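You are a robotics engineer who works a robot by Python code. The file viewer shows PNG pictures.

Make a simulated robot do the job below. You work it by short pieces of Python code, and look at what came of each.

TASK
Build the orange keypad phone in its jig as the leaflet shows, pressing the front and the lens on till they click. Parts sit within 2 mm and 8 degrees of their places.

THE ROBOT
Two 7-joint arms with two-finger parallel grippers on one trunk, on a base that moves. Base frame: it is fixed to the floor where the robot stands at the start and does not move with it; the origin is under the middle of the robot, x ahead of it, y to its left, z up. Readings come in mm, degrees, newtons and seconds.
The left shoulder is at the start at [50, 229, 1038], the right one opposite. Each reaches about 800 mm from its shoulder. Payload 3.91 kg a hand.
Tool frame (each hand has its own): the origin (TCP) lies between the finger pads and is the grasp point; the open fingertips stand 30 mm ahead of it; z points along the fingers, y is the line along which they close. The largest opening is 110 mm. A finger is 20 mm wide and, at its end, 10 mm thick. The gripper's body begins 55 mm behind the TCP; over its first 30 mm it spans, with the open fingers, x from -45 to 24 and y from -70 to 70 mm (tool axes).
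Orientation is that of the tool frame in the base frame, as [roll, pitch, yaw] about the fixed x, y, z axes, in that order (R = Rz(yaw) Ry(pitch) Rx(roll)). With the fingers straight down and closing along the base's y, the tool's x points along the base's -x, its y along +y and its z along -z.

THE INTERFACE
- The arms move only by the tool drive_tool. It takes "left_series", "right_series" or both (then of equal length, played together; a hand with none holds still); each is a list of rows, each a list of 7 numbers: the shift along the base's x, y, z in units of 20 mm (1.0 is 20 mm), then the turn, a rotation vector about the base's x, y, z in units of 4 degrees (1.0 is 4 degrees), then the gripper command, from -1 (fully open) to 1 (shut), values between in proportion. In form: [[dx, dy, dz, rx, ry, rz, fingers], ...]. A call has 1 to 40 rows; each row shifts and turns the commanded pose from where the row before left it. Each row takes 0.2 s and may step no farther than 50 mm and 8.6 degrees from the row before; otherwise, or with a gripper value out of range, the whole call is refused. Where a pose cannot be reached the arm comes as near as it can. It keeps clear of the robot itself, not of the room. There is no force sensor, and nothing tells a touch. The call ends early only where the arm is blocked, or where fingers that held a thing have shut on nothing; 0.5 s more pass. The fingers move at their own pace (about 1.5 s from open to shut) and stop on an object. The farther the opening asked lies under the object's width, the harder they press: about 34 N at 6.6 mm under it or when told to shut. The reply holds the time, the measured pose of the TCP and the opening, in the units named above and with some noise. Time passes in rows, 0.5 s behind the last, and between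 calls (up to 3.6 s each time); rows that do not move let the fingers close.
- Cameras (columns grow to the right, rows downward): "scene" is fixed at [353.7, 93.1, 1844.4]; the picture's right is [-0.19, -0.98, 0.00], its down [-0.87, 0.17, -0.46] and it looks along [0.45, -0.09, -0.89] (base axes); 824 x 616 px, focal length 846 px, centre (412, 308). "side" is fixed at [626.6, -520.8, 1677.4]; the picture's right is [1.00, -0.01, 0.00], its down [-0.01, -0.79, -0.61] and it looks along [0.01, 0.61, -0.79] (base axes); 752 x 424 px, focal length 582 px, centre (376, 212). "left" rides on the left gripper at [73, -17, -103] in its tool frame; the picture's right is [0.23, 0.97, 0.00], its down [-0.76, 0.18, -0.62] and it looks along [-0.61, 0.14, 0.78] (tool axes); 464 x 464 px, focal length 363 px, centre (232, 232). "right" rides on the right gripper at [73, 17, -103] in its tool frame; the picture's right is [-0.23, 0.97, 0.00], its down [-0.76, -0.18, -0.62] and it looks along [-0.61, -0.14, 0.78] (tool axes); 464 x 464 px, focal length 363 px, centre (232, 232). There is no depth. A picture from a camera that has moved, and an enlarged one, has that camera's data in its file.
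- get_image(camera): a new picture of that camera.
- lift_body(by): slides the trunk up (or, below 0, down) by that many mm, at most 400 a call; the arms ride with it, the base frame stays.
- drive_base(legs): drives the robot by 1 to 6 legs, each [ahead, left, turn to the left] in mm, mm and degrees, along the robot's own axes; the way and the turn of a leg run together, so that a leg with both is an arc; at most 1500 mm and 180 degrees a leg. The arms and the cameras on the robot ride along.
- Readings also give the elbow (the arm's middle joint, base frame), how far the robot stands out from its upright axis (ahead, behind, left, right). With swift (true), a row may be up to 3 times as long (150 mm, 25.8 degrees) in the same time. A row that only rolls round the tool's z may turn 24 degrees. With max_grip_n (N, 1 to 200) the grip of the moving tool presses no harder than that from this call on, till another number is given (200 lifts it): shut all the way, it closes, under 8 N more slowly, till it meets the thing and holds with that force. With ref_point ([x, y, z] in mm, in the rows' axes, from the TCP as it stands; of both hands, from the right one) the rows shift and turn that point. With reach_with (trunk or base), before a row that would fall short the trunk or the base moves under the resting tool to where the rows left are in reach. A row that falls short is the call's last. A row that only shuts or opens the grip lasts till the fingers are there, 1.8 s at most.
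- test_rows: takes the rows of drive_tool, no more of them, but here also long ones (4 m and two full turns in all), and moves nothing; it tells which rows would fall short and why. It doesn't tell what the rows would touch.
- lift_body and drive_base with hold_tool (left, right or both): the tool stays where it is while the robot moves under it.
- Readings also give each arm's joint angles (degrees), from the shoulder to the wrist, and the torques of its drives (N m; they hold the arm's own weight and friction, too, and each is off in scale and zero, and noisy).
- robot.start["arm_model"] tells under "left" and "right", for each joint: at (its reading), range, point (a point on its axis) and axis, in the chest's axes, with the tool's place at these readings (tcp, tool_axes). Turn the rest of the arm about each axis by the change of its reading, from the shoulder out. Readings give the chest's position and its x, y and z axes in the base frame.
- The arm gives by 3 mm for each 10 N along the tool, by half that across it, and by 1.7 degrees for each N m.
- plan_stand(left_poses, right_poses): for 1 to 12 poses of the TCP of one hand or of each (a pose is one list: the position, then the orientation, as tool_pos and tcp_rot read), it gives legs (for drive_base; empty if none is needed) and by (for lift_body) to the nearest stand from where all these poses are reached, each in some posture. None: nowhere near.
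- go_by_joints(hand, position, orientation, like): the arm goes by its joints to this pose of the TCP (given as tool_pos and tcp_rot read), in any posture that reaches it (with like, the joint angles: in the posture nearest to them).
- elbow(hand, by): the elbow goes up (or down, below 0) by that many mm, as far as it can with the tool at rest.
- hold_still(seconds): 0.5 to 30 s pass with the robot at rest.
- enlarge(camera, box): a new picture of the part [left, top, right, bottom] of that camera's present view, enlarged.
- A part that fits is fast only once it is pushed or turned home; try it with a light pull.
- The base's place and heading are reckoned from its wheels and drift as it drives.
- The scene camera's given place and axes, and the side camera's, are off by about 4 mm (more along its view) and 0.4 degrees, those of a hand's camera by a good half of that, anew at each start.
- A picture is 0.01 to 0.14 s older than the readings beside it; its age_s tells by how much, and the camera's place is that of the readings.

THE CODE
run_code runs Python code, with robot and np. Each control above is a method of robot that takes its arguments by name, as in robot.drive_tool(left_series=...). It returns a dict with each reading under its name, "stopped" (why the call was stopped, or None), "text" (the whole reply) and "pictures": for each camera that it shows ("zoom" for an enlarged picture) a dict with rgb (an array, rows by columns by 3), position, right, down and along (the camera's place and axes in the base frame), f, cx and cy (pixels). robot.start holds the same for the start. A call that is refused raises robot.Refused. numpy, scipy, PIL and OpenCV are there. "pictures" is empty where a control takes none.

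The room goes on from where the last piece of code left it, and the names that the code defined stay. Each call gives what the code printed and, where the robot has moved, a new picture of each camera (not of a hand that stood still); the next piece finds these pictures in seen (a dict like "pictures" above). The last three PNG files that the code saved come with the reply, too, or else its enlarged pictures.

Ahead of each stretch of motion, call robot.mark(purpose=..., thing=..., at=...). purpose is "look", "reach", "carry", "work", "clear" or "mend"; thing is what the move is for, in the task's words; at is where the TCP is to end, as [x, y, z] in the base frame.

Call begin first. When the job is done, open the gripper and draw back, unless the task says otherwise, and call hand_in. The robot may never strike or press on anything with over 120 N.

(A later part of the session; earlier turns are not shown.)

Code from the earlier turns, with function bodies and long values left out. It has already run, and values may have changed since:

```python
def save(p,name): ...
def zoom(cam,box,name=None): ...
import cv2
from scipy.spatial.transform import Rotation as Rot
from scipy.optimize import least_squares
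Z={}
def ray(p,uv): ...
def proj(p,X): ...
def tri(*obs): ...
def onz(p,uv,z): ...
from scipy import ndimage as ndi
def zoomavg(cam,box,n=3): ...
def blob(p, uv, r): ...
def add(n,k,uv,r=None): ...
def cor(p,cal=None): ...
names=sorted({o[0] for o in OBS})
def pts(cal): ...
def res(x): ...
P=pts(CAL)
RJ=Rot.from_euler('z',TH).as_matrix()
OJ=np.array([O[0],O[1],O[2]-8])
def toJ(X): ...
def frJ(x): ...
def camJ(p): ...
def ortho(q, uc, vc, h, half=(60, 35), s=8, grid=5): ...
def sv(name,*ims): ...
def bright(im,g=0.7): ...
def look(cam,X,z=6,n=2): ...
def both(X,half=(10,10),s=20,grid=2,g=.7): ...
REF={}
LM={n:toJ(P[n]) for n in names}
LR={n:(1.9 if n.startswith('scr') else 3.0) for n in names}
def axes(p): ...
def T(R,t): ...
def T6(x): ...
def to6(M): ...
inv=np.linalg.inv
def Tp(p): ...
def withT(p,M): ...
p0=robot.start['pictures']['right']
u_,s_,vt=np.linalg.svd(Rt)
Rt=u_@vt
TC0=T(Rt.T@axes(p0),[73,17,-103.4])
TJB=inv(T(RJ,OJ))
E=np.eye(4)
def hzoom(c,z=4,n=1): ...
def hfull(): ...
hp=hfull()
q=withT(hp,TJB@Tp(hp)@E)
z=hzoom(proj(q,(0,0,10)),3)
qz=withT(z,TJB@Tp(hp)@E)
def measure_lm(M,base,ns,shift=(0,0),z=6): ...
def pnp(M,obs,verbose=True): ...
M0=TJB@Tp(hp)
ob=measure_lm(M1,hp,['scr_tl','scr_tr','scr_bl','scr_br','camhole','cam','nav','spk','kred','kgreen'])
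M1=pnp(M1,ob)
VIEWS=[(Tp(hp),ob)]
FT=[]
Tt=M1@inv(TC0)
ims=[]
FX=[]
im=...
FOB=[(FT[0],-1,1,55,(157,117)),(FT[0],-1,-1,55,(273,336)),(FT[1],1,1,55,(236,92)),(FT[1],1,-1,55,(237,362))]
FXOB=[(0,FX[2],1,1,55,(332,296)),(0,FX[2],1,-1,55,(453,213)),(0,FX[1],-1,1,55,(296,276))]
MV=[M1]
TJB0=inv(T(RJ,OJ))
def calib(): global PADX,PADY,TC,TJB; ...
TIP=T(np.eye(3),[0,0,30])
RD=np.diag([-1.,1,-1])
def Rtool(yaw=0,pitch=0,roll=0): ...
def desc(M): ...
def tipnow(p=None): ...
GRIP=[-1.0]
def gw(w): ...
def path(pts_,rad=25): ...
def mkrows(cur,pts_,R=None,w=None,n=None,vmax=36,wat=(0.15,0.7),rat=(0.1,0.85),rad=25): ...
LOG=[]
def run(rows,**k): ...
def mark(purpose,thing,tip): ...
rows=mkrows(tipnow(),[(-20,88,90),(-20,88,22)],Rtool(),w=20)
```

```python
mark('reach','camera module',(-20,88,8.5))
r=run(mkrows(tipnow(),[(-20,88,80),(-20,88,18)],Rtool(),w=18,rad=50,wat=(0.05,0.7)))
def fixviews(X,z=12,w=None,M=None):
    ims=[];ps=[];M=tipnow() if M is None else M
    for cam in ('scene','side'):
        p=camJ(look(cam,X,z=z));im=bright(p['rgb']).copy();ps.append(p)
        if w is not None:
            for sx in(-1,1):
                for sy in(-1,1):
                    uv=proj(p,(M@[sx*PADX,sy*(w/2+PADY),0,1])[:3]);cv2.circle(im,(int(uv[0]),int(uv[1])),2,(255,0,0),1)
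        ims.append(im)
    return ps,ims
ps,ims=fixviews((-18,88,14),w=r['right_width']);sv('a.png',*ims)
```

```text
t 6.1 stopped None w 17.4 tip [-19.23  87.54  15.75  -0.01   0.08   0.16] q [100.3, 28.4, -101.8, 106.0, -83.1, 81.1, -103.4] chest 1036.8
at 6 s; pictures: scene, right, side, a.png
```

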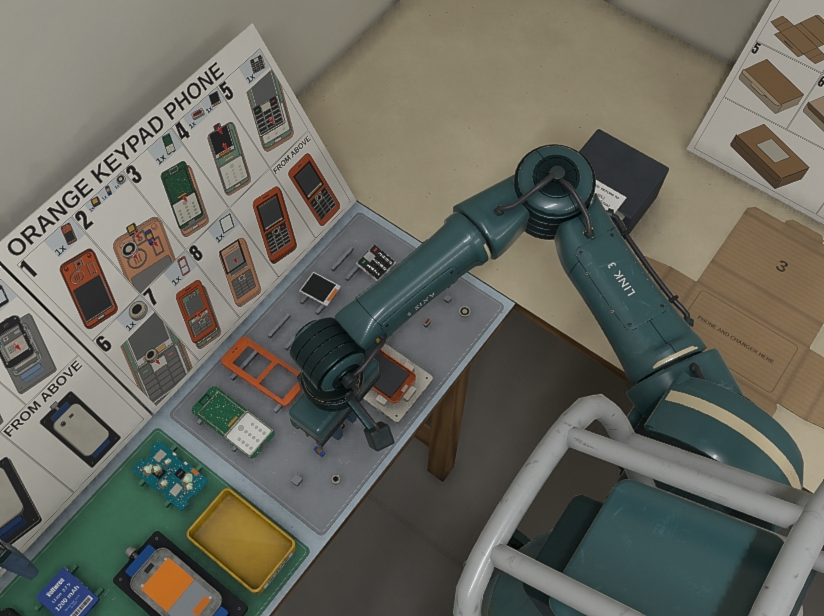

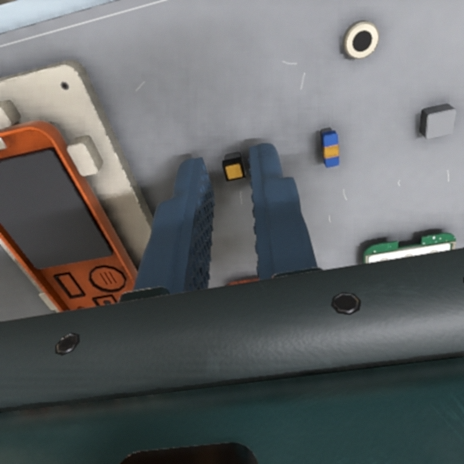

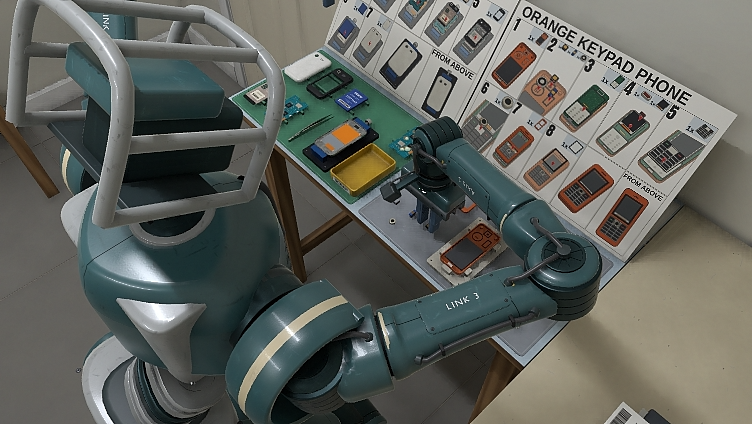

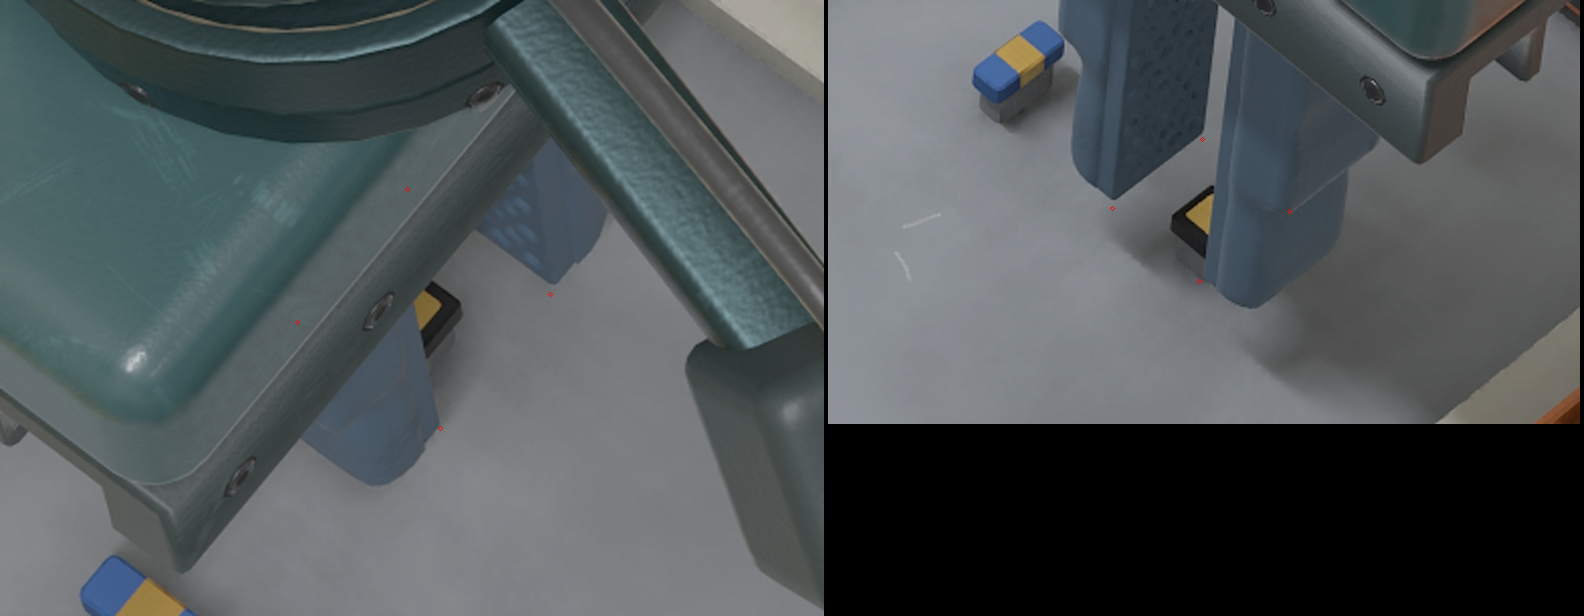

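```python
for a,b in [((439.5,425),(1113-828,200)),((554,286),(1203-828,276))]:print(tri((ps[0],a),(ps[1],b)))
# more landmarks
def addlm(n,X,r,ref):
    ob=[]
    for p in ref:
        rr=r*p['f']/((np.array(X)-p['position'])@p['along']);ob.append((p,blob(p,proj(p,X),rr)))
    LM[n],e=tri(*ob);LR[n]=r;print(n,LM[n],e)
addlm('grille',(29,9,15),6.6,REF['jig'])
hp=hfull();M0=TJB@Tp(hp)@inv(TC0)@TC
ob=measure_lm(M0,hp,['scr_bl','cam','nav','grille'])
M=pnp(M0,ob);print(desc(M@inv(TC)@TIP),desc(tipnow(hp)))
p=hzoom(proj(withT(hp,TC),(0,0,30)),5,2);im=bright(p['rgb']).copy()
for sx in(-1,1):
    for sy in(-1,1):
        uv=proj(withT(p,TC),[sx*PADX,sy*(17.4/2+PADY),30]);cv2.circle(im,(int(uv[0]),int(uv[1])),2,(255,0,0),1);print(sx,sy,uv)
sv('a.png',cv2.resize(im,None,fx=2,fy=2,interpolation=cv2.INTER_CUBIC));HT=p
print(r['text'])
```

```text
(array([-29.06,  96.97,  17.57]), np.float64(0.11591278563177351))
(array([-29.08,  77.81,  17.67]), np.float64(0.07074412279360204))
grille [29.52  8.19 11.54] 0.6849777188607942
{'scr_bl': (-0.6, -4.8), 'cam': (1.2, 0.8), 'nav': (-0.6, 0.2), 'grille': (0.9, 0.0)}
[-19.21  87.27  17.45   0.43   0.88   0.13] [-19.23  87.54  15.75  -0.01   0.08   0.16]
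-1 -1 [154.26 347.36]
-1 1 [363.05 306.6 ]
1 -1 [ 93.02 148.79]
1 1 [317.93 101.03]
t: 6.1
left_tool_pos: [516.2, 437.5, 1118.4]
left_tcp_rot: [-180.0, -0.1, -137.7]
left_width: 110.2
left_joint angles: [-32.9, 142.9, 44.5, 72.6, 131.2, -99.7, 21.0]
left_joint torques: [11.79, 5.34, 4.44, -3.22, 0.0, -0.04, -0.01]
left_elbow: [247.2, 316.2, 1245.8]
right_tool_pos: [733.2, 107.3, 849.5]
right_tcp_rot: [-180.0, 0.0, -138.2]
right_width: 17.4
right_joint angles: [100.3, 28.4, -101.8, 106.0, -83.1, 81.1, -103.4]
right_joint torques: [13.47, 0.35, 5.46, -0.04, -0.01, -0.09, -0.1]
right_elbow: [856.3, -164.2, 1083.7]
right joints allow a turn about the tool's z of: [280.0, -60.0]
trunk travel left (down, up): [-258.0, 245.0]
robot x, y, heading: [371.8, -116.4, 42.3]
stands out: [525.0, 295.0, 476.0, 420.0]
chest position: [372.0, -117.4, 1036.8]
chest axes: [[0.7399, 0.6727, 0.0], [-0.6727, 0.7399, 0.0001], [0.0001, -0.0001, 1.0]]
at 6 s; pictures: a.png
```

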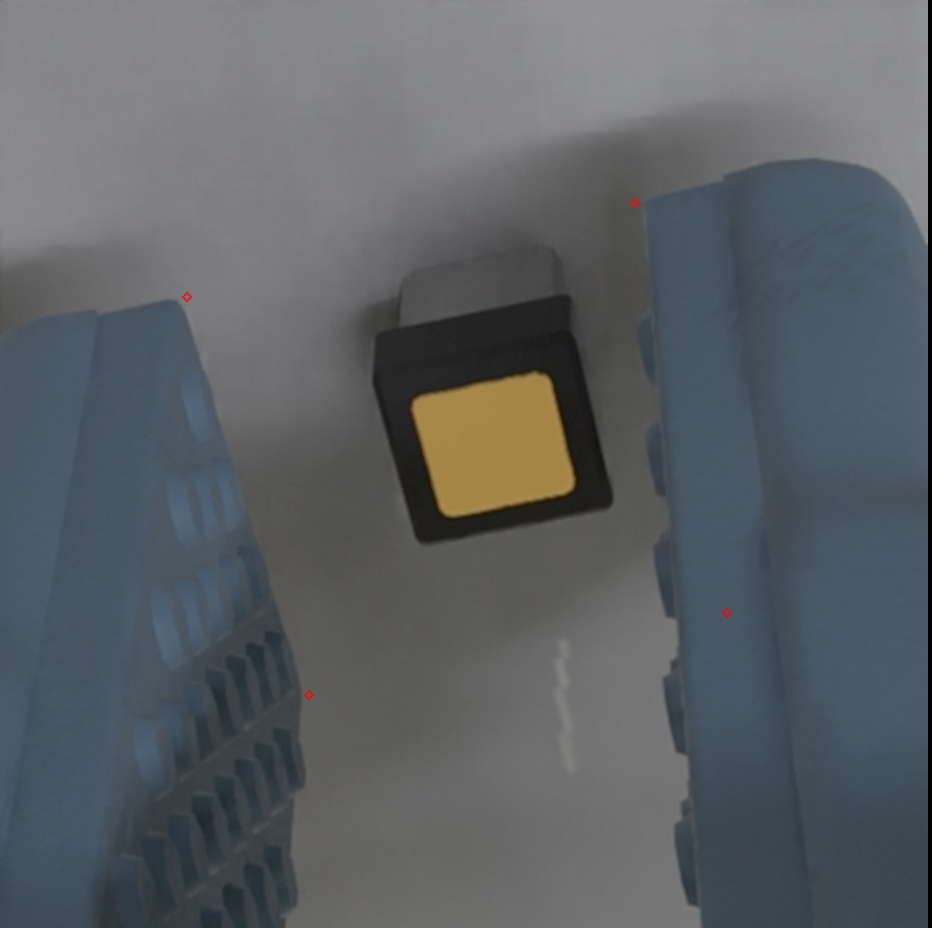

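```python
del LM['grille']
def gray(im):return im.astype('f4').mean(2)
def hp_(g,s):return ndi.gaussian_filter(g,0.25*s)-ndi.gaussian_filter(g,1.5*s)
def match(big,small):
    c=cv2.matchTemplate(big.astype('f4'),small.astype('f4'),cv2.TM_CCOEFF_NORMED);y,x=np.unravel_index(c.argmax(),c.shape)
    if y in(0,c.shape[0]-1) or x in(0,c.shape[1]-1):return np.zeros(2),0
    dy=.5*(c[y-1,x]-c[y+1,x])/(c[y-1,x]-2*c[y,x]+c[y+1,x]);dx=.5*(c[y,x-1]-c[y,x+1])/(c[y,x-1]-2*c[y,x]+c[y,x+1])
    return np.array([y+dy-(c.shape[0]-1)/2,x+dx-(c.shape[1]-1)/2]),float(c.max())
def inview(p,X,m):
    uv=proj(p,X);H,W=p['rgb'].shape[:2];k=m*p['f']/((np.array(X)-p['position'])@p['along'])
    return k<uv[0]<W-k and k<uv[1]<H-k
PS=10
def templ(p,X,half):return hp_(gray(ortho(p,X[0],X[1],X[2],(half[0]+3,half[1]+3),PS,0)),PS)[3*PS:-3*PS,3*PS:-3*PS]
def findpatch(p,X,tm,srch=3):
    half=np.array(tm.shape)/PS/2+srch
    d,c=match(templ(p,X,half),tm);Y=np.array(X,float)-np.r_[d/PS,0]
    return proj(p,Y),c
SREF=[v[0] for v in REF.values()]+[camJ(Z[k]) for k in Z if k[0]=='s'];DREF=[v[1] for v in REF.values()]+[camJ(Z[k]) for k in Z if k[0]=='d']
def mosaic(refs,h=0,s=4):
    acc=np.zeros((int(280*s),int(420*s),3));cnt=np.zeros(acc.shape[:2])
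    for p in refs:
        im=ortho(p,40,0,h,(140,210),s,0);m=ndi.binary_erosion(im.sum(2)>0,iterations=3);acc+=im*m[...,None];cnt+=m
    return (acc/np.maximum(cnt,1)[...,None]).astype(np.uint8),cnt>0
mo,ok=mosaic(SREF);g=gray(mo);bg=ndi.median_filter(g,15);sat=mo.max(2).astype(int)-mo.min(2)
ismat=ok&(abs(bg-108)<14)&(sat<14)&(g-bg>-9)&(g-bg<45)
clear=ndi.binary_erosion(ismat,iterations=14)
lab,n=ndi.label((ndi.gaussian_filter(g-bg,.7)>5)&clear,np.ones((3,3)))
PT={};vis=bright(mo).copy()
for i,sl in enumerate(ndi.find_objects(lab)):
    if (lab[sl]==i+1).sum()<14:continue
    cy,cx=(sl[0].start+sl[0].stop)/2,(sl[1].start+sl[1].stop)/2;X=np.array([180-cy/4,210-cx/4,0.])
    half=np.ceil(np.array([sl[0].stop-sl[0].start,sl[1].stop-sl[1].start])/8+1.5)
    a=[p for p in SREF if inview(p,X,half.max()+5)];b=[p for p in DREF if inview(p,X,half.max()+5)]
    if not a:continue
    tm=templ(a[0],X,half);nm='m%d'%len(PT);s_=''
    if b:
        uv,c=findpatch(b[0],X,tm,1.5);Y,e=tri((a[0],proj(a[0],X)),(b[0],uv));s_=(round(Y[2],2),round(e,2),round(c,2))
    PT[nm]=tm;LM[nm]=X;print(nm,X,half,*s_);cv2.putText(vis,nm,(int(cx)+8,int(cy)),0,.5,(255,0,0),1)
sv('a.png',vis)
```

```text
m0 [171.88 130.62   0.  ] [ 2. 13.] -0.19 0.03 0
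m1 [171.75 189.25   0.  ] [2. 5.] -1.16 0.18 0.98
m2 [171.75 154.     0.  ] [2. 3.] 0.01 0.0 0.98
m3 [171.75  57.75   0.  ] [2. 5.] -0.27 0.04 0.98
m4 [158.5   5.    0. ] [5. 3.] 0.04 0.02 0.99
m5 [ 147.25 -144.38    0.  ] [3. 6.] 0.09 0.03 0.97
m6 [128.88  55.12   0.  ] [3. 3.] 0.04 0.01 0.96
m7 [ 110.   -177.62    0.  ] [4. 3.] 0.03 0.02 0.99
m8 [ 98.12 -48.25   0.  ] [3. 3.] 0.03 0.01 0.98
m9 [  74.5  -113.75    0.  ] [3. 2.] -0.02 0.02 0.97
m10 [29.75 99.5   0.  ] [4. 3.] -0.02 0.02 0.99
m11 [ 27.75 128.62   0.  ] [4. 3.] -0.0 0.04 0.99
m12 [ 14.62 184.5    0.  ] [5. 3.] -0.09 0.02 0.98
m13 [ 14.38 136.75   0.  ] [5. 3.] -0.0 0.05 0.99
m14 [ 13.62 162.12   0.  ] [4. 3.] -0.04 0.02 0.98
m15 [ 4.75 86.88  0.  ] [6. 3.] -0.06 0.01 0.98
m16 [  -6.38 -184.12    0.  ] [6. 3.] -0.05 0.02 0.98
m17 [ -7.   -50.12   0.  ] [4. 3.] 0.03 0.01 0.97
m18 [-43.62 122.38   0.  ] [5. 3.] -0.03 0.01 0.98
m19 [-51.75 118.12   0.  ] [3. 5.] -0.13 0.03 0.98
m20 [-56.38  58.38   0.  ] [4. 5.] 0.05 0.01 0.98
m21 [-59.88 -49.5    0.  ] [3. 4.] 0.03 0.04 0.98
m22 [ -81.75 -170.88    0.  ] [ 3. 15.]
m23 [-82.   -95.12   0.  ] [2. 6.] -0.15 0.02 0
m24 [ -82.   -117.12    0.  ] [2. 7.] -0.23 0.0 0.99
at 6 s; pictures: a.png
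```

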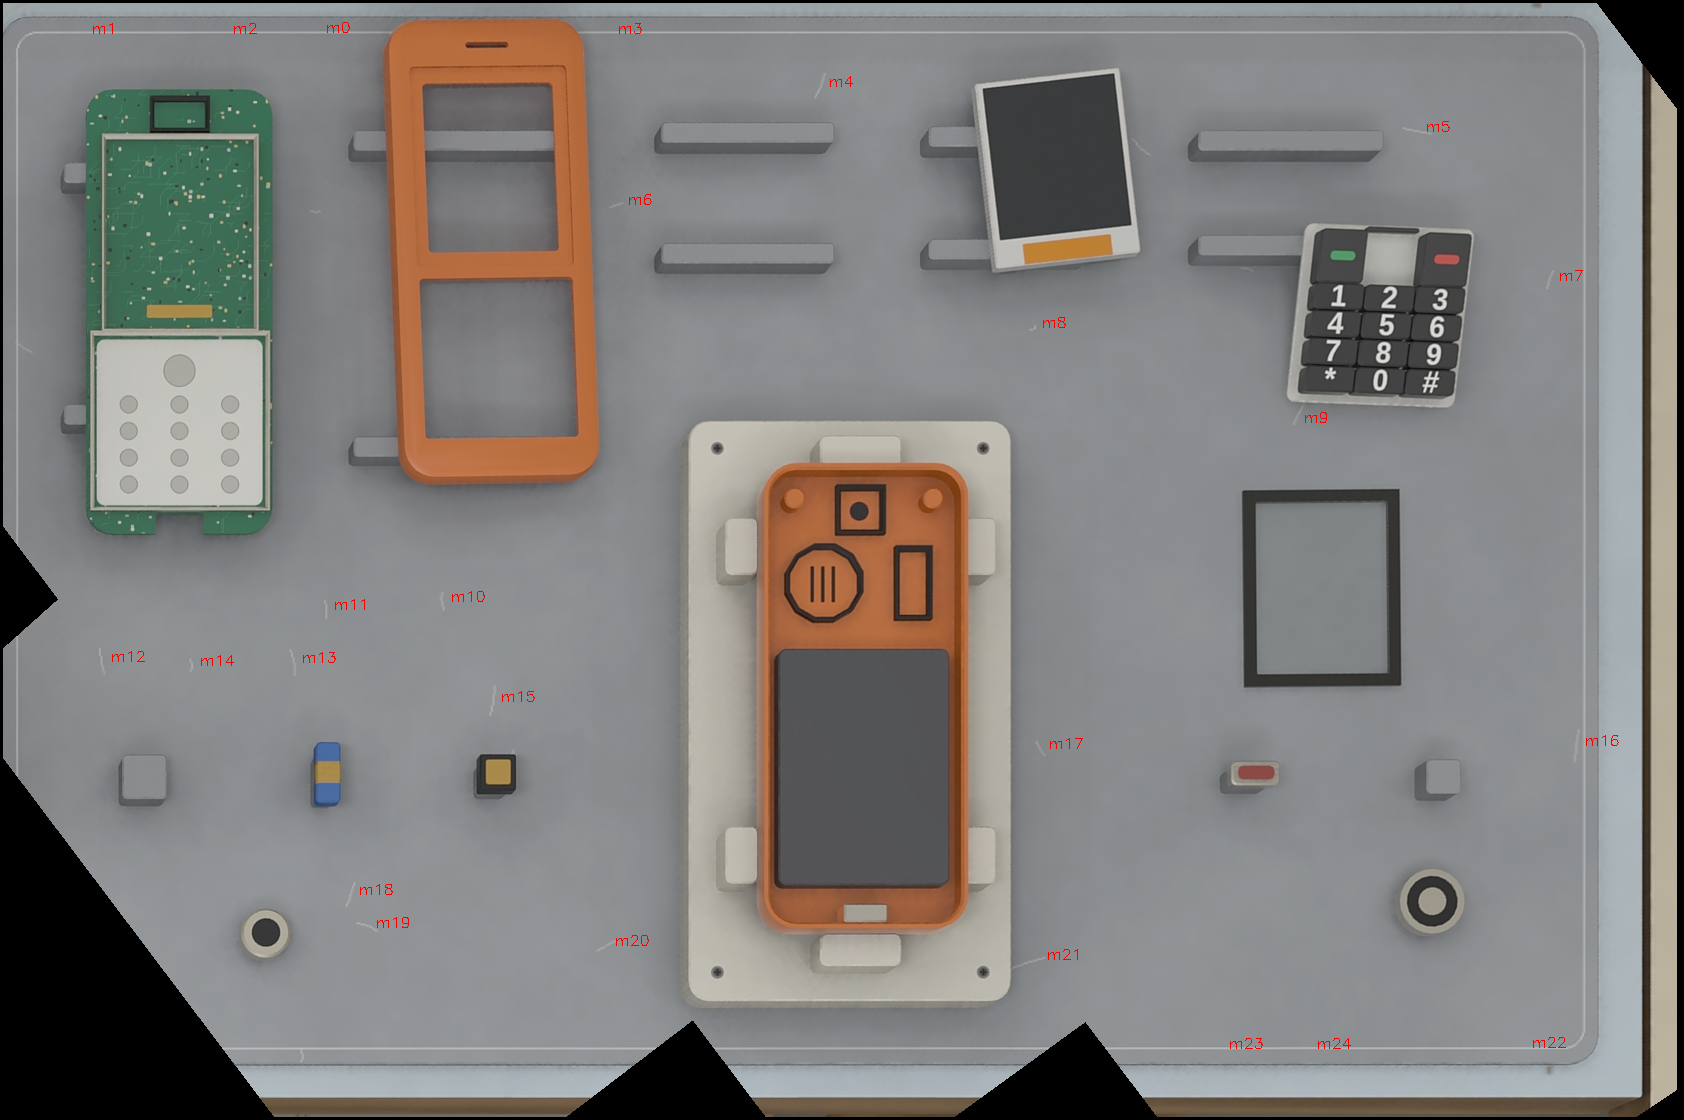

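```python
for k in ['m0','m1','m2','m3','m22','m23','m24']:PT.pop(k,None)
def addpatch(nm,X,half,p=None):
    X=np.array(X,float);p=p or [q for q in SREF if inview(q,X,max(half)+4)][0];PT[nm]=templ(p,X,half);LM[nm]=X
for n in ['scr_tl','scr_tr','scr_bl','scr_br']:addpatch(n,LM[n],(3,3))
addpatch('camhole',LM['camhole'],(3,3));addpatch('grille',(29,9,15.05),(5,4))
addpatch('c_br',(-80,-184,0),(5,5));addpatch('c_tr',(170,-184,0),(5,5));addpatch('c_tl',(170,204,0),(4,4));addpatch('ms',(127,131,0),(3,3));addpatch('mb',(-83,134.5,0),(3,3))
addpatch('cam',LM['cam'],(3.5,3.5));addpatch('nav',LM['nav'],(4,4));addpatch('spk',LM['spk'],(5,5))
for n in ['pcb_bl','pcb_br','pcb_big']:addpatch(n,LM[n],(3,3) if n!='pcb_big' else (5,5))
def locate(verbose=False,prior=0.08,skip=()):
    hp=hfull();M0=TJB@Tp(hp)@inv(TC0)@TC;q=withT(hp,M0);pics={}
    for n in PT:
        if n in skip:continue
        c=proj(q,LM[n])
        if min(c)<14 or max(c)>450 or c[1]>312-c[0]*0.16:continue
        pics[n]=hzoom(c,5)
    M=M0
    for srch in (3.5,1.5):
        ob=[]
        for n,p in pics.items():
            uv,c=findpatch(withT(p,M),LM[n],PT[n],srch)
            if c>0.8:ob.append((n,p,uv))
        while True:
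            def f(x):
                MM=M0@T6(x);return np.concatenate([(proj(withT(p,MM),LM[n])-uv)/0.6 for n,p,uv in ob]+[x[3:]/prior,x[:3]/3])
            s=least_squares(f,np.zeros(6),loss='soft_l1');e=np.linalg.norm(s.fun[:-6].reshape(-1,2),axis=1)*.6
            if len(e) and e.max()>3 and len(ob)>3:ob.pop(int(e.argmax()))
            else:break
        M=M0@T6(s.x)
    Mt=M@inv(TC)@TIP
    print('tip',desc(Mt),'n',len(ob),'max res %.1f'%(e.max() if len(e) else -1),'drot',s.x[3:],{o[0]:round(float(v),1) for o,v in zip(ob,e)} if verbose else '')
    global CAMNOW,HP;CAMNOW=M;HP=hp
    return Mt
Mt=locate(True,prior=1)
VIEWS.append((Tp(HP),None));MV.append(CAMNOW)
FOB+=[(HT,-1,1,'a',(90.5,149)),(HT,-1,-1,'a',(151,349)),(HT,1,1,'a',(322.5,99))]
FXOB+=[(1,ps[0],1,1,'a',(439.5,425)),(1,ps[0],-1,1,'a',(554,286)),(1,ps[1],1,1,'a',(285,200)),(1,ps[1],-1,1,'a',(375,276)),(1,ps[1],1,-1,'a',(375.5,130))]
def calib():
    global TC,TJB,PADX,PADY
    def f(x):
        TCx=TC0@T6(x[:6]);TJ=T6(x[6:12])@TJB0;px,py=10+x[12],x[13];r=[]
        H=lambda hw:9+x[14] if hw=='a' else hw
        for p,sy,sx,hw,uv in FOB:r+=list((proj(withT(p,TCx),(sx*px,sy*(H(hw)+py),30))-uv)/1.5)
        for i,p,sy,sx,hw,uv in FXOB:r+=list((proj(p,(MV[i]@inv(TCx)@[sx*px,sy*(H(hw)+py),30,1])[:3])-uv)/1.0)
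        for k,((Tn,ob),M) in enumerate(zip(VIEWS,MV)):
            d=to6(inv(TJ@Tn@inv(TC0)@TIP)@(M@inv(TCx)@TIP));r+=list(d/[1,1,1,.07,.07,.07])
        r+=list(x[:6]/[1.5,1.5,2.5,.2,.2,.2])+list(x[9:11]/.05)+[x[12]/.4,x[13]/.4,x[14]/.3]
        return np.array(r)
    s=least_squares(f,np.zeros(15));x=s.x
    TC=TC0@T6(x[:6]);TJB=T6(x[6:12])@TJB0;PADX,PADY=10+x[12],x[13]
    print('cal',x);print('res',s.fun.round(1))
calib();Mt=locate(True)
```

```text
Traceback (most recent call last):
  File "code22", line 7, in <module>
    addpatch('c_br',(-80,-184,0),(5,5));addpatch('c_tr',(170,-184,0),(5,5));addpatch('c_tl',(170,204,0),(4,4));addpatch('ms',(127,131,0),(3,3));addpatch('mb',(-83,134.5,0),(3,3))
                                        ~~~~~~~~^^^^^^^^^^^^^^^^^^^^^^^^^^^
  File "code22", line 4, in addpatch
    X=np.array(X,float);p=p or [q for q in SREF if inview(q,X,max(half)+4)][0];PT[nm]=templ(p,X,half);LM[nm]=X
                               ~~~~~~~~~~~~~~~~~~~~~~~~~~~~~~~~~~~~~~~~~~~~^^^
IndexError: list index out of range
at 6 s; pictures: none, as the robot has not moved
```

```python
for a in [('ms',(127,131,0),(3,3)),('mb',(-83,134.5,0),(3,3)),('cam',LM['cam'],(3.5,3.5)),('nav',LM['nav'],(4,4)),('spk',LM['spk'],(5,5))]+[(n,LM[n],(3,3) if n!='pcb_big' else (5,5)) for n in ['pcb_bl','pcb_br','pcb_big']]:
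    try:addpatch(*a)
    except IndexError:print('no',a[0])
def locate(verbose=False,prior=0.08,skip=()):
    global CAMNOW,HP
    hp=hfull();M0=TJB@Tp(hp)@inv(TC0)@TC;q=withT(hp,M0);pics={}
    for n in PT:
        if n in skip:continue
        c=proj(q,LM[n])
        if min(c)<14 or max(c)>450 or c[1]>312-c[0]*0.16:continue
        pics[n]=hzoom(c,5)
    M=M0
    for srch in (3.5,1.5):
        ob=[]
        for n,p in pics.items():
            uv,c=findpatch(withT(p,M),LM[n],PT[n],srch)
            if c>0.8:ob.append((n,p,uv))
        while True:
            def f(x):
                MM=M0@T6(x);return np.concatenate([(proj(withT(p,MM),LM[n])-uv)/0.6 for n,p,uv in ob]+[x[3:]/prior,x[:3]/3])
            s=least_squares(f,np.zeros(6),loss='soft_l1');e=np.linalg.norm(s.fun[:-6].reshape(-1,2),axis=1)*.6
            if len(e) and e.max()>3 and len(ob)>3:ob.pop(int(e.argmax()))
            else:break
        M=M0@T6(s.x)
    Mt=M@inv(TC)@TIP
    print('tip',desc(Mt),'n',len(ob),'max res %.1f'%(e.max() if len(e) else -1),'drot',s.x[3:],{o[0]:round(float(v),1) for o,v in zip(ob,e)} if verbose else '')
    CAMNOW=M;HP=hp
    return Mt
Mt=locate(True,prior=1)
VIEWS.append((Tp(HP),None));MV.append(CAMNOW)
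FOB+=[(HT,-1,1,'a',(90.5,149)),(HT,-1,-1,'a',(151,349)),(HT,1,1,'a',(322.5,99))]
FXOB+=[(1,ps[0],1,1,'a',(439.5,425)),(1,ps[0],-1,1,'a',(554,286)),(1,ps[1],1,1,'a',(285,200)),(1,ps[1],-1,1,'a',(375,276)),(1,ps[1],1,-1,'a',(375.5,130))]
def calib():
    global TC,TJB,PADX,PADY
    def f(x):
        TCx=TC0@T6(x[:6]);TJ=T6(x[6:12])@TJB0;px,py=10+x[12],x[13];r=[]
        H=lambda hw:9+x[14] if hw=='a' else hw
        for p,sy,sx,hw,uv in FOB:r+=list((proj(withT(p,TCx),(sx*px,sy*(H(hw)+py),30))-uv)/1.5)
        for i,p,sy,sx,hw,uv in FXOB:r+=list((proj(p,(MV[i]@inv(TCx)@[sx*px,sy*(H(hw)+py),30,1])[:3])-uv)/1.0)
        for k,((Tn,ob),M) in enumerate(zip(VIEWS,MV)):
            d=to6(inv(TJ@Tn@inv(TC0)@TIP)@(M@inv(TCx)@TIP));r+=list(d/[1,1,1,.07,.07,.07])
        r+=list(x[:6]/[1.5,1.5,2.5,.2,.2,.2])+list(x[9:11]/.05)+[x[12]/.4,x[13]/.4,x[14]/.3]
        return np.array(r)
    s=least_squares(f,np.zeros(15));x=s.x
    TC=TC0@T6(x[:6]);TJB=T6(x[6:12])@TJB0;PADX,PADY=10+x[12],x[13]
    print('cal',x);print('res',s.fun.round(1))
calib();Mt=locate(True)
def hlook(X,z=5,n=2):
    return withT(hzoom(proj(withT(HP,CAMNOW),X),z,n),CAMNOW)
# wire boxes to check part heights
def box(im,p,c,size,h0,h1,yaw=0,col=(255,0,0),k=1):
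    R=Rot.from_euler('z',yaw,degrees=True).as_matrix()
    for h in(h0,h1):
        X=np.array([[sx*size[0]/2,sy*size[1]/2,0] for sx,sy in((1,1),(1,-1),(-1,-1),(-1,1))])@R.T+[c[0],c[1],h]
        cv2.polylines(im,[np.round((proj(p,X)*k-.5)*16).astype(np.int32)],True,col,1,cv2.LINE_AA,4)
    return im
def up(p,k=2):return cv2.resize(bright(p['rgb']),None,fx=k,fy=k,interpolation=cv2.INTER_CUBIC)
a=hlook((-16,88,8),8);b=hlook((-16,130,8),7)
sv('a.png',box(up(a,1.5),a,(-16,87.95),(8.5,8.5),6.5,10.5,k=1.5),box(up(b,1.5),b,(-16,129.95),(15,6),6.5,10.3,k=1.5))
sv('b.png',*[np.vstack([bright(ortho(p,49,17,h,(9,9),18,2)) for p in REF['jig']]) for h in (14.8,18.5,19.3,20.6)])
```

```text
tip [-19.49  87.4   17.8   -0.02   0.04  -0.02] n 12 max res 0.5 drot [-0.04 -0.11  0.14] {'m11': 0.0, 'm12': 0.0, 'm13': 0.1, 'm14': 0.1, 'm15': 0.2, 'm18': 0.4, 'm19': 0.3, 'm20': 0.2, 'scr_bl': 0.5, 'grille': 0.1, 'cam': 0.4, 'nav': 0.3}
cal [ 0.51 -0.25  0.4  -0.05  0.01 -0.18 -3.32  3.22 -2.69  0.   -0.01 -0.09 -0.24  0.57 -0.01]
res [-0.1  0.1  0.7  1.2  0.9  1.  -0.4 -0.1 -0.7  0.6  0.  -0.2 -0.1  1.  -0.2  0.7  0.3 -0.  -0.1  0.1 -0.1 -0.5 -0.   0.3 -1.4  0.7 -1.2  0.8 -1.2  1.2 -0.2
 -0.   1.  -0.1  0.2 -1.3  0.2  0.  -1.   0.1 -0.3  1.3  0.3 -0.2  0.2 -0.2  0.1 -0.9  0.1 -0.1 -0.6  1.4 -0. ]
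tip [-19.4   87.4   17.73  -0.02   0.06  -0.02] n 12 max res 0.5 drot [-0.02 -0.05  0.07] {'m11': 0.1, 'm12': 0.2, 'm13': 0.0, 'm14': 0.0, 'm15': 0.3, 'm18': 0.4, 'm19': 0.1, 'm20': 0.3, 'scr_bl': 0.5, 'grille': 0.1, 'cam': 0.4, 'nav': 0.3}
at 6 s; pictures: a.png, b.png
```

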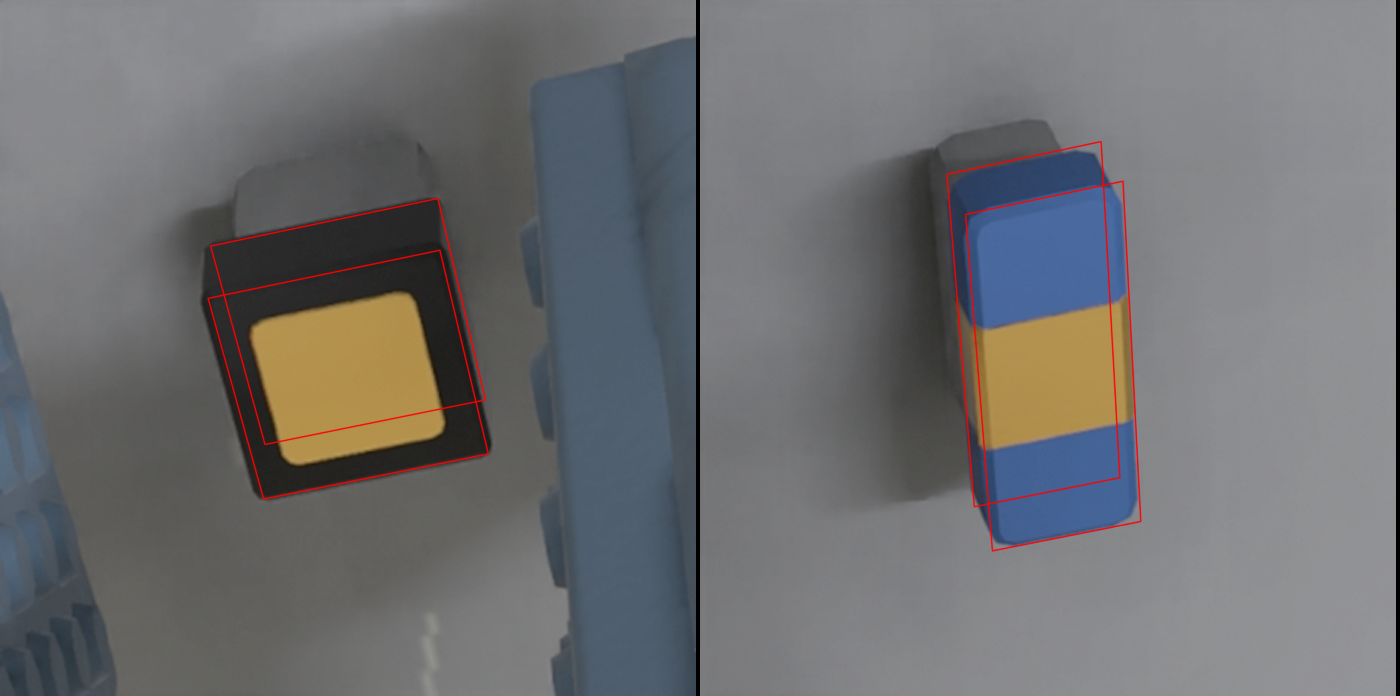

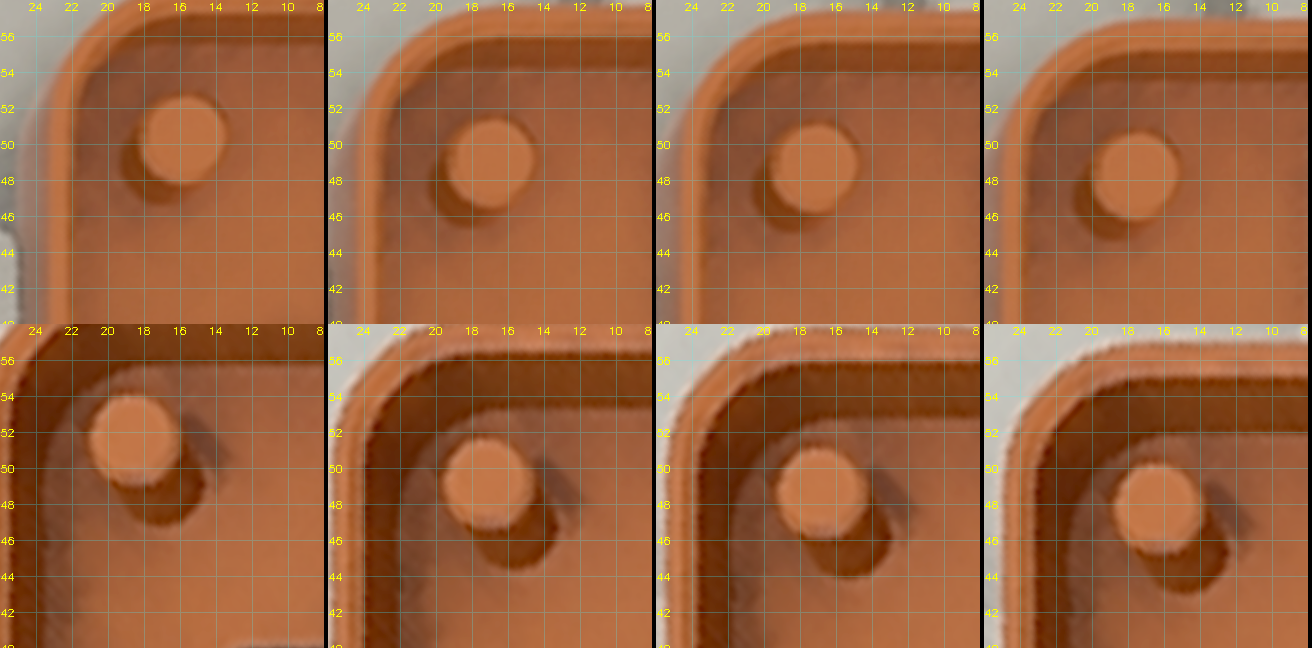

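```python
def run(rows,**k):
    r=robot.drive_tool(right_series=[[float(v) for v in row] for row in rows],**k);GRIP[0]=rows[-1][6];LOG.append(r)
    print('t',r['t'],'stopped',r['stopped'],'w',r['right_width'],'q',r['right_joint angles'],'tq',r['right_joint torques'])
    return r
def grip(w,**k):return run([[0,0,0,0,0,0,gw(w)]],**k)
r=run(mkrows(Mt,[(-19.5,87.95,8.6)],n=3))
Mt=locate()
if abs(Mt[1,3]-87.95)<0.3 and abs(Mt[2,3]-8.6)<0.3:
    r=grip(0,max_grip_n=5);PT.pop('cam');Mt=locate()
ps,ims=fixviews((-18,88,9));a=hlook((-16,88,8),6);sv('a.png',up(a,1.3),ims[1])
```

```text
t 7.0 stopped None w 17.4 q [99.3, 28.0, -102.3, 105.7, -84.1, 80.3, -103.2] tq [13.25, -0.36, 5.36, -0.5, -0.11, -0.15, -0.08]
tip [-19.11  88.98   9.82  -0.03   0.06  -0.03] n 11 max res 0.5 drot [ 0.03  0.09 -0.05]
at 7 s; pictures: scene, right, side, a.png
```

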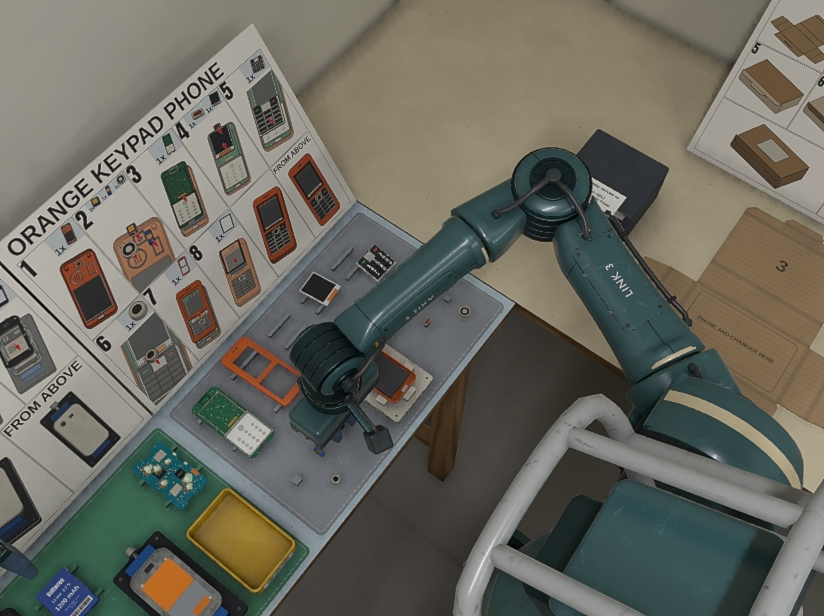

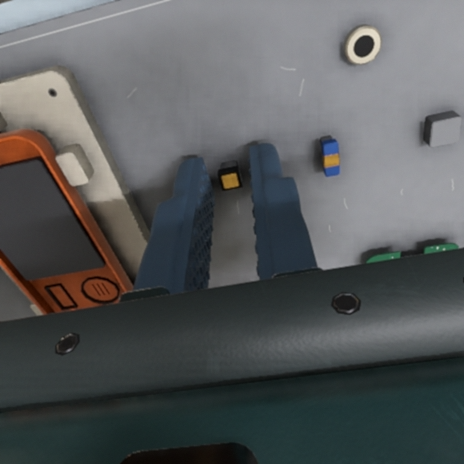

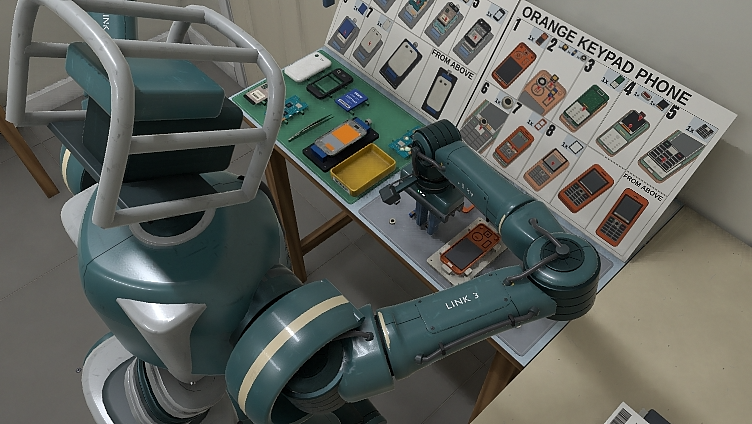

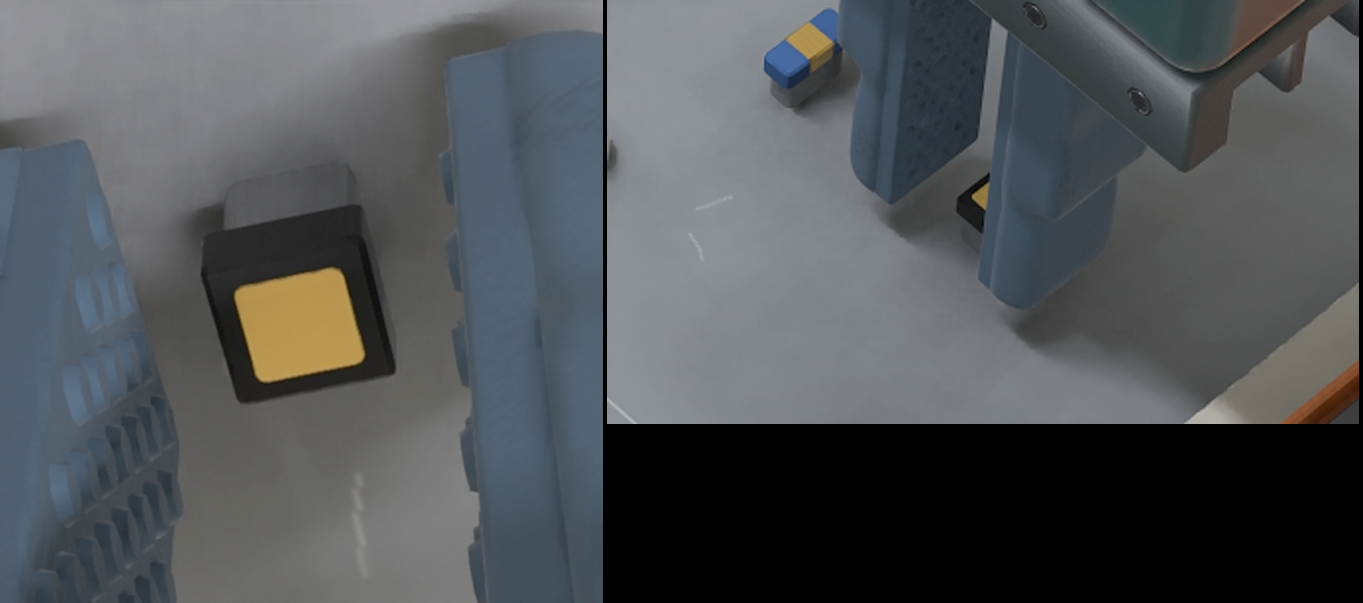

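```python
for r in LOG:print(r['t'],r['right_tool_pos'],(TJB@np.r_[r['right_tool_pos'],1])[:3]-[0,0,30],r['chest position'],r['left_tool_pos'],r['robot x, y, heading'])
print((TJB@[703.9,-0.2,1116.1,1])[:3]-[0,0,30],desc(MV[0]@inv(TC)@TIP))
print(desc(tipnow()));Mt=locate()
print(robot.get_image(camera='right')['text'])
print(LOG[-1]['text'])
```

```text
6.1 [733.2, 107.3, 849.5] [-19.36  86.19  18.1 ] [372.0, -117.4, 1036.8] [516.2, 437.5, 1118.4] [371.8, -116.4, 42.3]
7.0 [732.0, 110.2, 840.3] [-18.31  89.14   8.9 ] [372.0, -117.4, 1036.8] [516.2, 437.5, 1118.3] [371.8, -116.4, 42.3]
[-113.05   25.82  284.69] [-112.86   25.95  284.71    0.06    0.03    0.43]
[-18.76  89.7    8.67  -0.08   0.04  -0.13]
tip [-19.11  88.98   9.82  -0.04   0.05  -0.03] n 11 max res 0.5 drot [ 0.03  0.09 -0.05] 
taken
t: 7.0
left_tool_pos: [516.2, 437.5, 1118.3]
left_tcp_rot: [-180.0, -0.1, -137.7]
left_width: 110.2
left_joint angles: [-32.9, 143.0, 44.5, 72.6, 131.2, -99.7, 21.0]
left_joint torques: [11.69, 4.97, 4.46, -3.48, 0.01, -0.04, 0.01]
left_elbow: [247.2, 316.2, 1245.8]
right_tool_pos: [732.0, 110.2, 840.3]
right_tcp_rot: [-179.9, 0.0, -138.2]
right_width: 17.4
right_joint angles: [99.3, 28.0, -102.3, 105.7, -84.1, 80.3, -103.2]
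right_joint torques: [13.25, -0.36, 5.36, -0.5, -0.11, -0.15, -0.08]
right_elbow: [855.8, -160.1, 1078.3]
right joints allow a turn about the tool's z of: [290.0, -70.0]
trunk travel left (down, up): [-258.0, 245.0]
robot x, y, heading: [371.8, -116.4, 42.3]
stands out: [525.0, 295.0, 477.0, 418.0]
chest position: [372.0, -117.4, 1036.8]
chest axes: [[0.7399, 0.6727, 0.0], [-0.6727, 0.7399, 0.0], [0.0, 0.0, 1.0]]
at 7 s; pictures: 273_zoom.png, 274_zoom.png, 275_zoom.png
```

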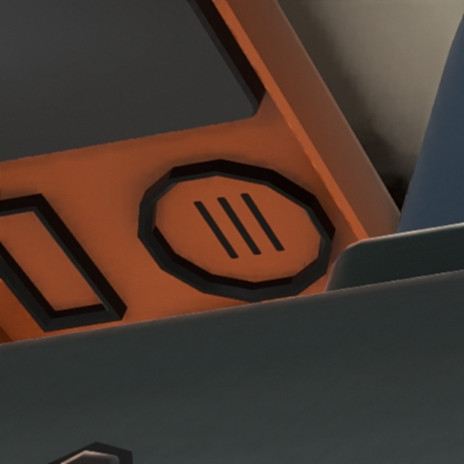

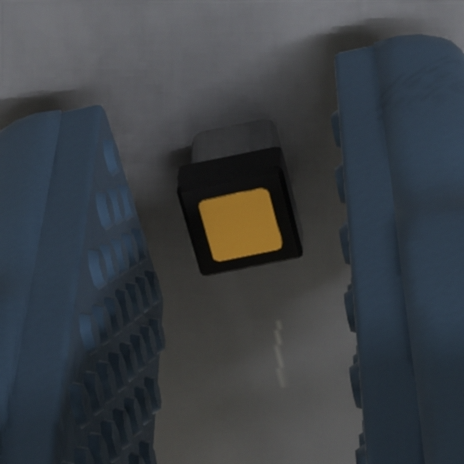

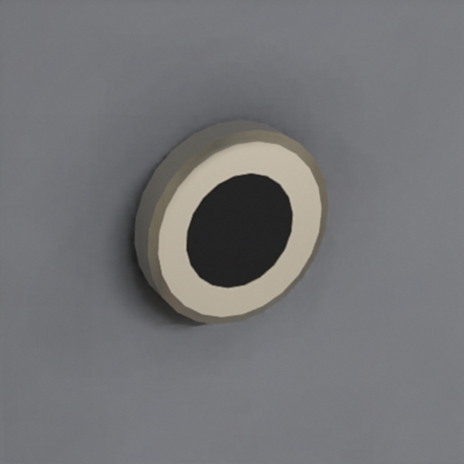

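```python
HIST=[]
def go(pts_,R=None,w=None,n=None,loc=True,grip_n=None,**k):
    global Mt
    a=desc(Mt);r=run(mkrows(Mt,pts_,R,w,n,**k),**({'max_grip_n':grip_n} if grip_n else {}))
    Mt=locate();b=desc(Mt);HIST.append((a,np.array(pts_[-1],float),b));print('   asked',np.array(pts_[-1])-a[:3],'err',b[:3]-pts_[-1])
    return r
r=go([(-19.5,87.95,8.6)],n=2)
a=hlook((-16,88,8),6);sv('a.png',up(a,1))
```

```text
t 7.7 stopped None w 17.4 q [99.3, 28.3, -102.4, 106.2, -84.3, 80.2, -103.0] tq [13.24, 0.5, 5.52, 0.3, -0.07, -0.19, -0.05]
tip [-19.75  88.18   8.65  -0.02   0.03  -0.06] n 11 max res 0.5 drot [-0.    0.12 -0.  ] 
   asked [-0.39 -1.03 -1.22] err [-0.25  0.23  0.05]
at 8 s; pictures: scene, side, a.png
```

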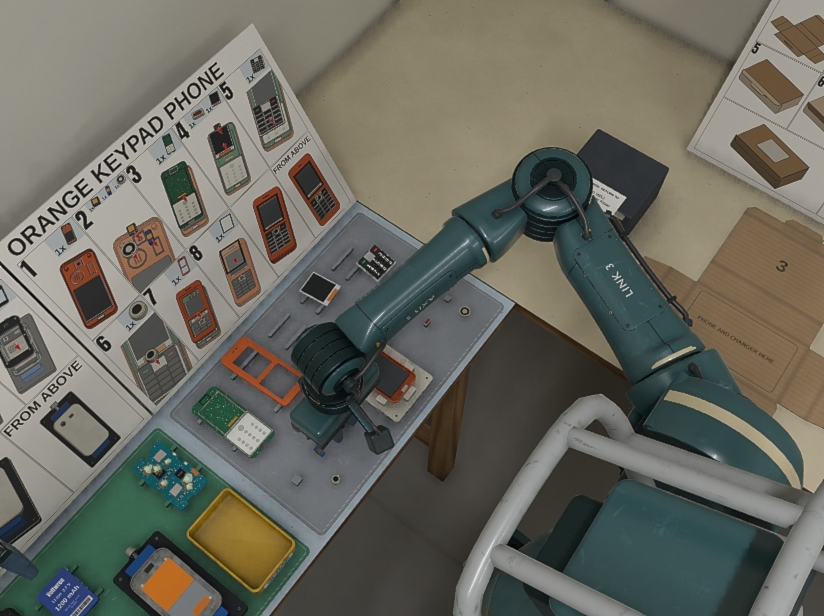

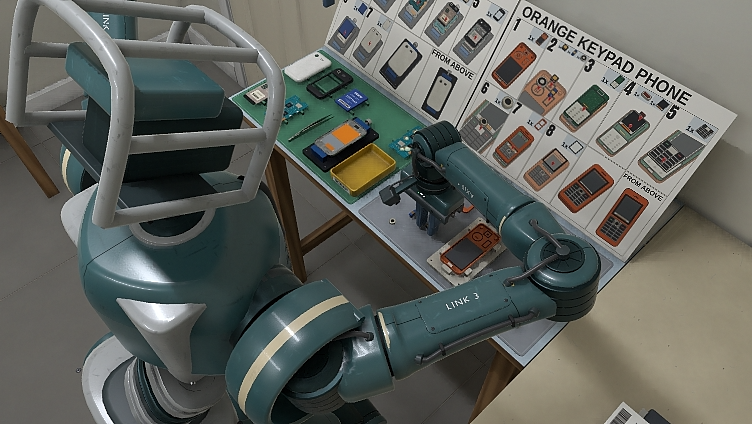

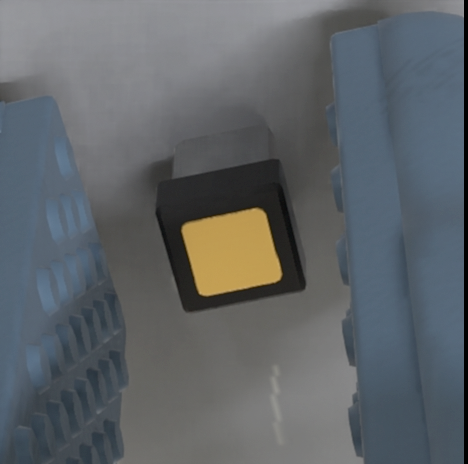

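```python
TM={'cam':PT.pop('cam')}
r=grip(0,max_grip_n=5);Mt=locate()
ps,ims=fixviews((-18,88,9));a=hlook((-16,88,8),6);sv('a.png',box(up(a,1.3),a,(-16,Mt[1,3]),(8.5,8.5),6.5,10.5,k=1.3),ims[1])
```

```text
t 8.7 stopped None w 8.9 q [99.2, 28.3, -102.4, 106.2, -84.3, 80.2, -103.0] tq [13.24, 0.1, 5.52, -0.22, -0.04, -0.1, -0.07]
tip [-20.26  87.57   7.78  -0.03   0.04  -0.08] n 9 max res 0.6 drot [0.01 0.09 0.01]
at 9 s; pictures: scene, right, side, a.png
```

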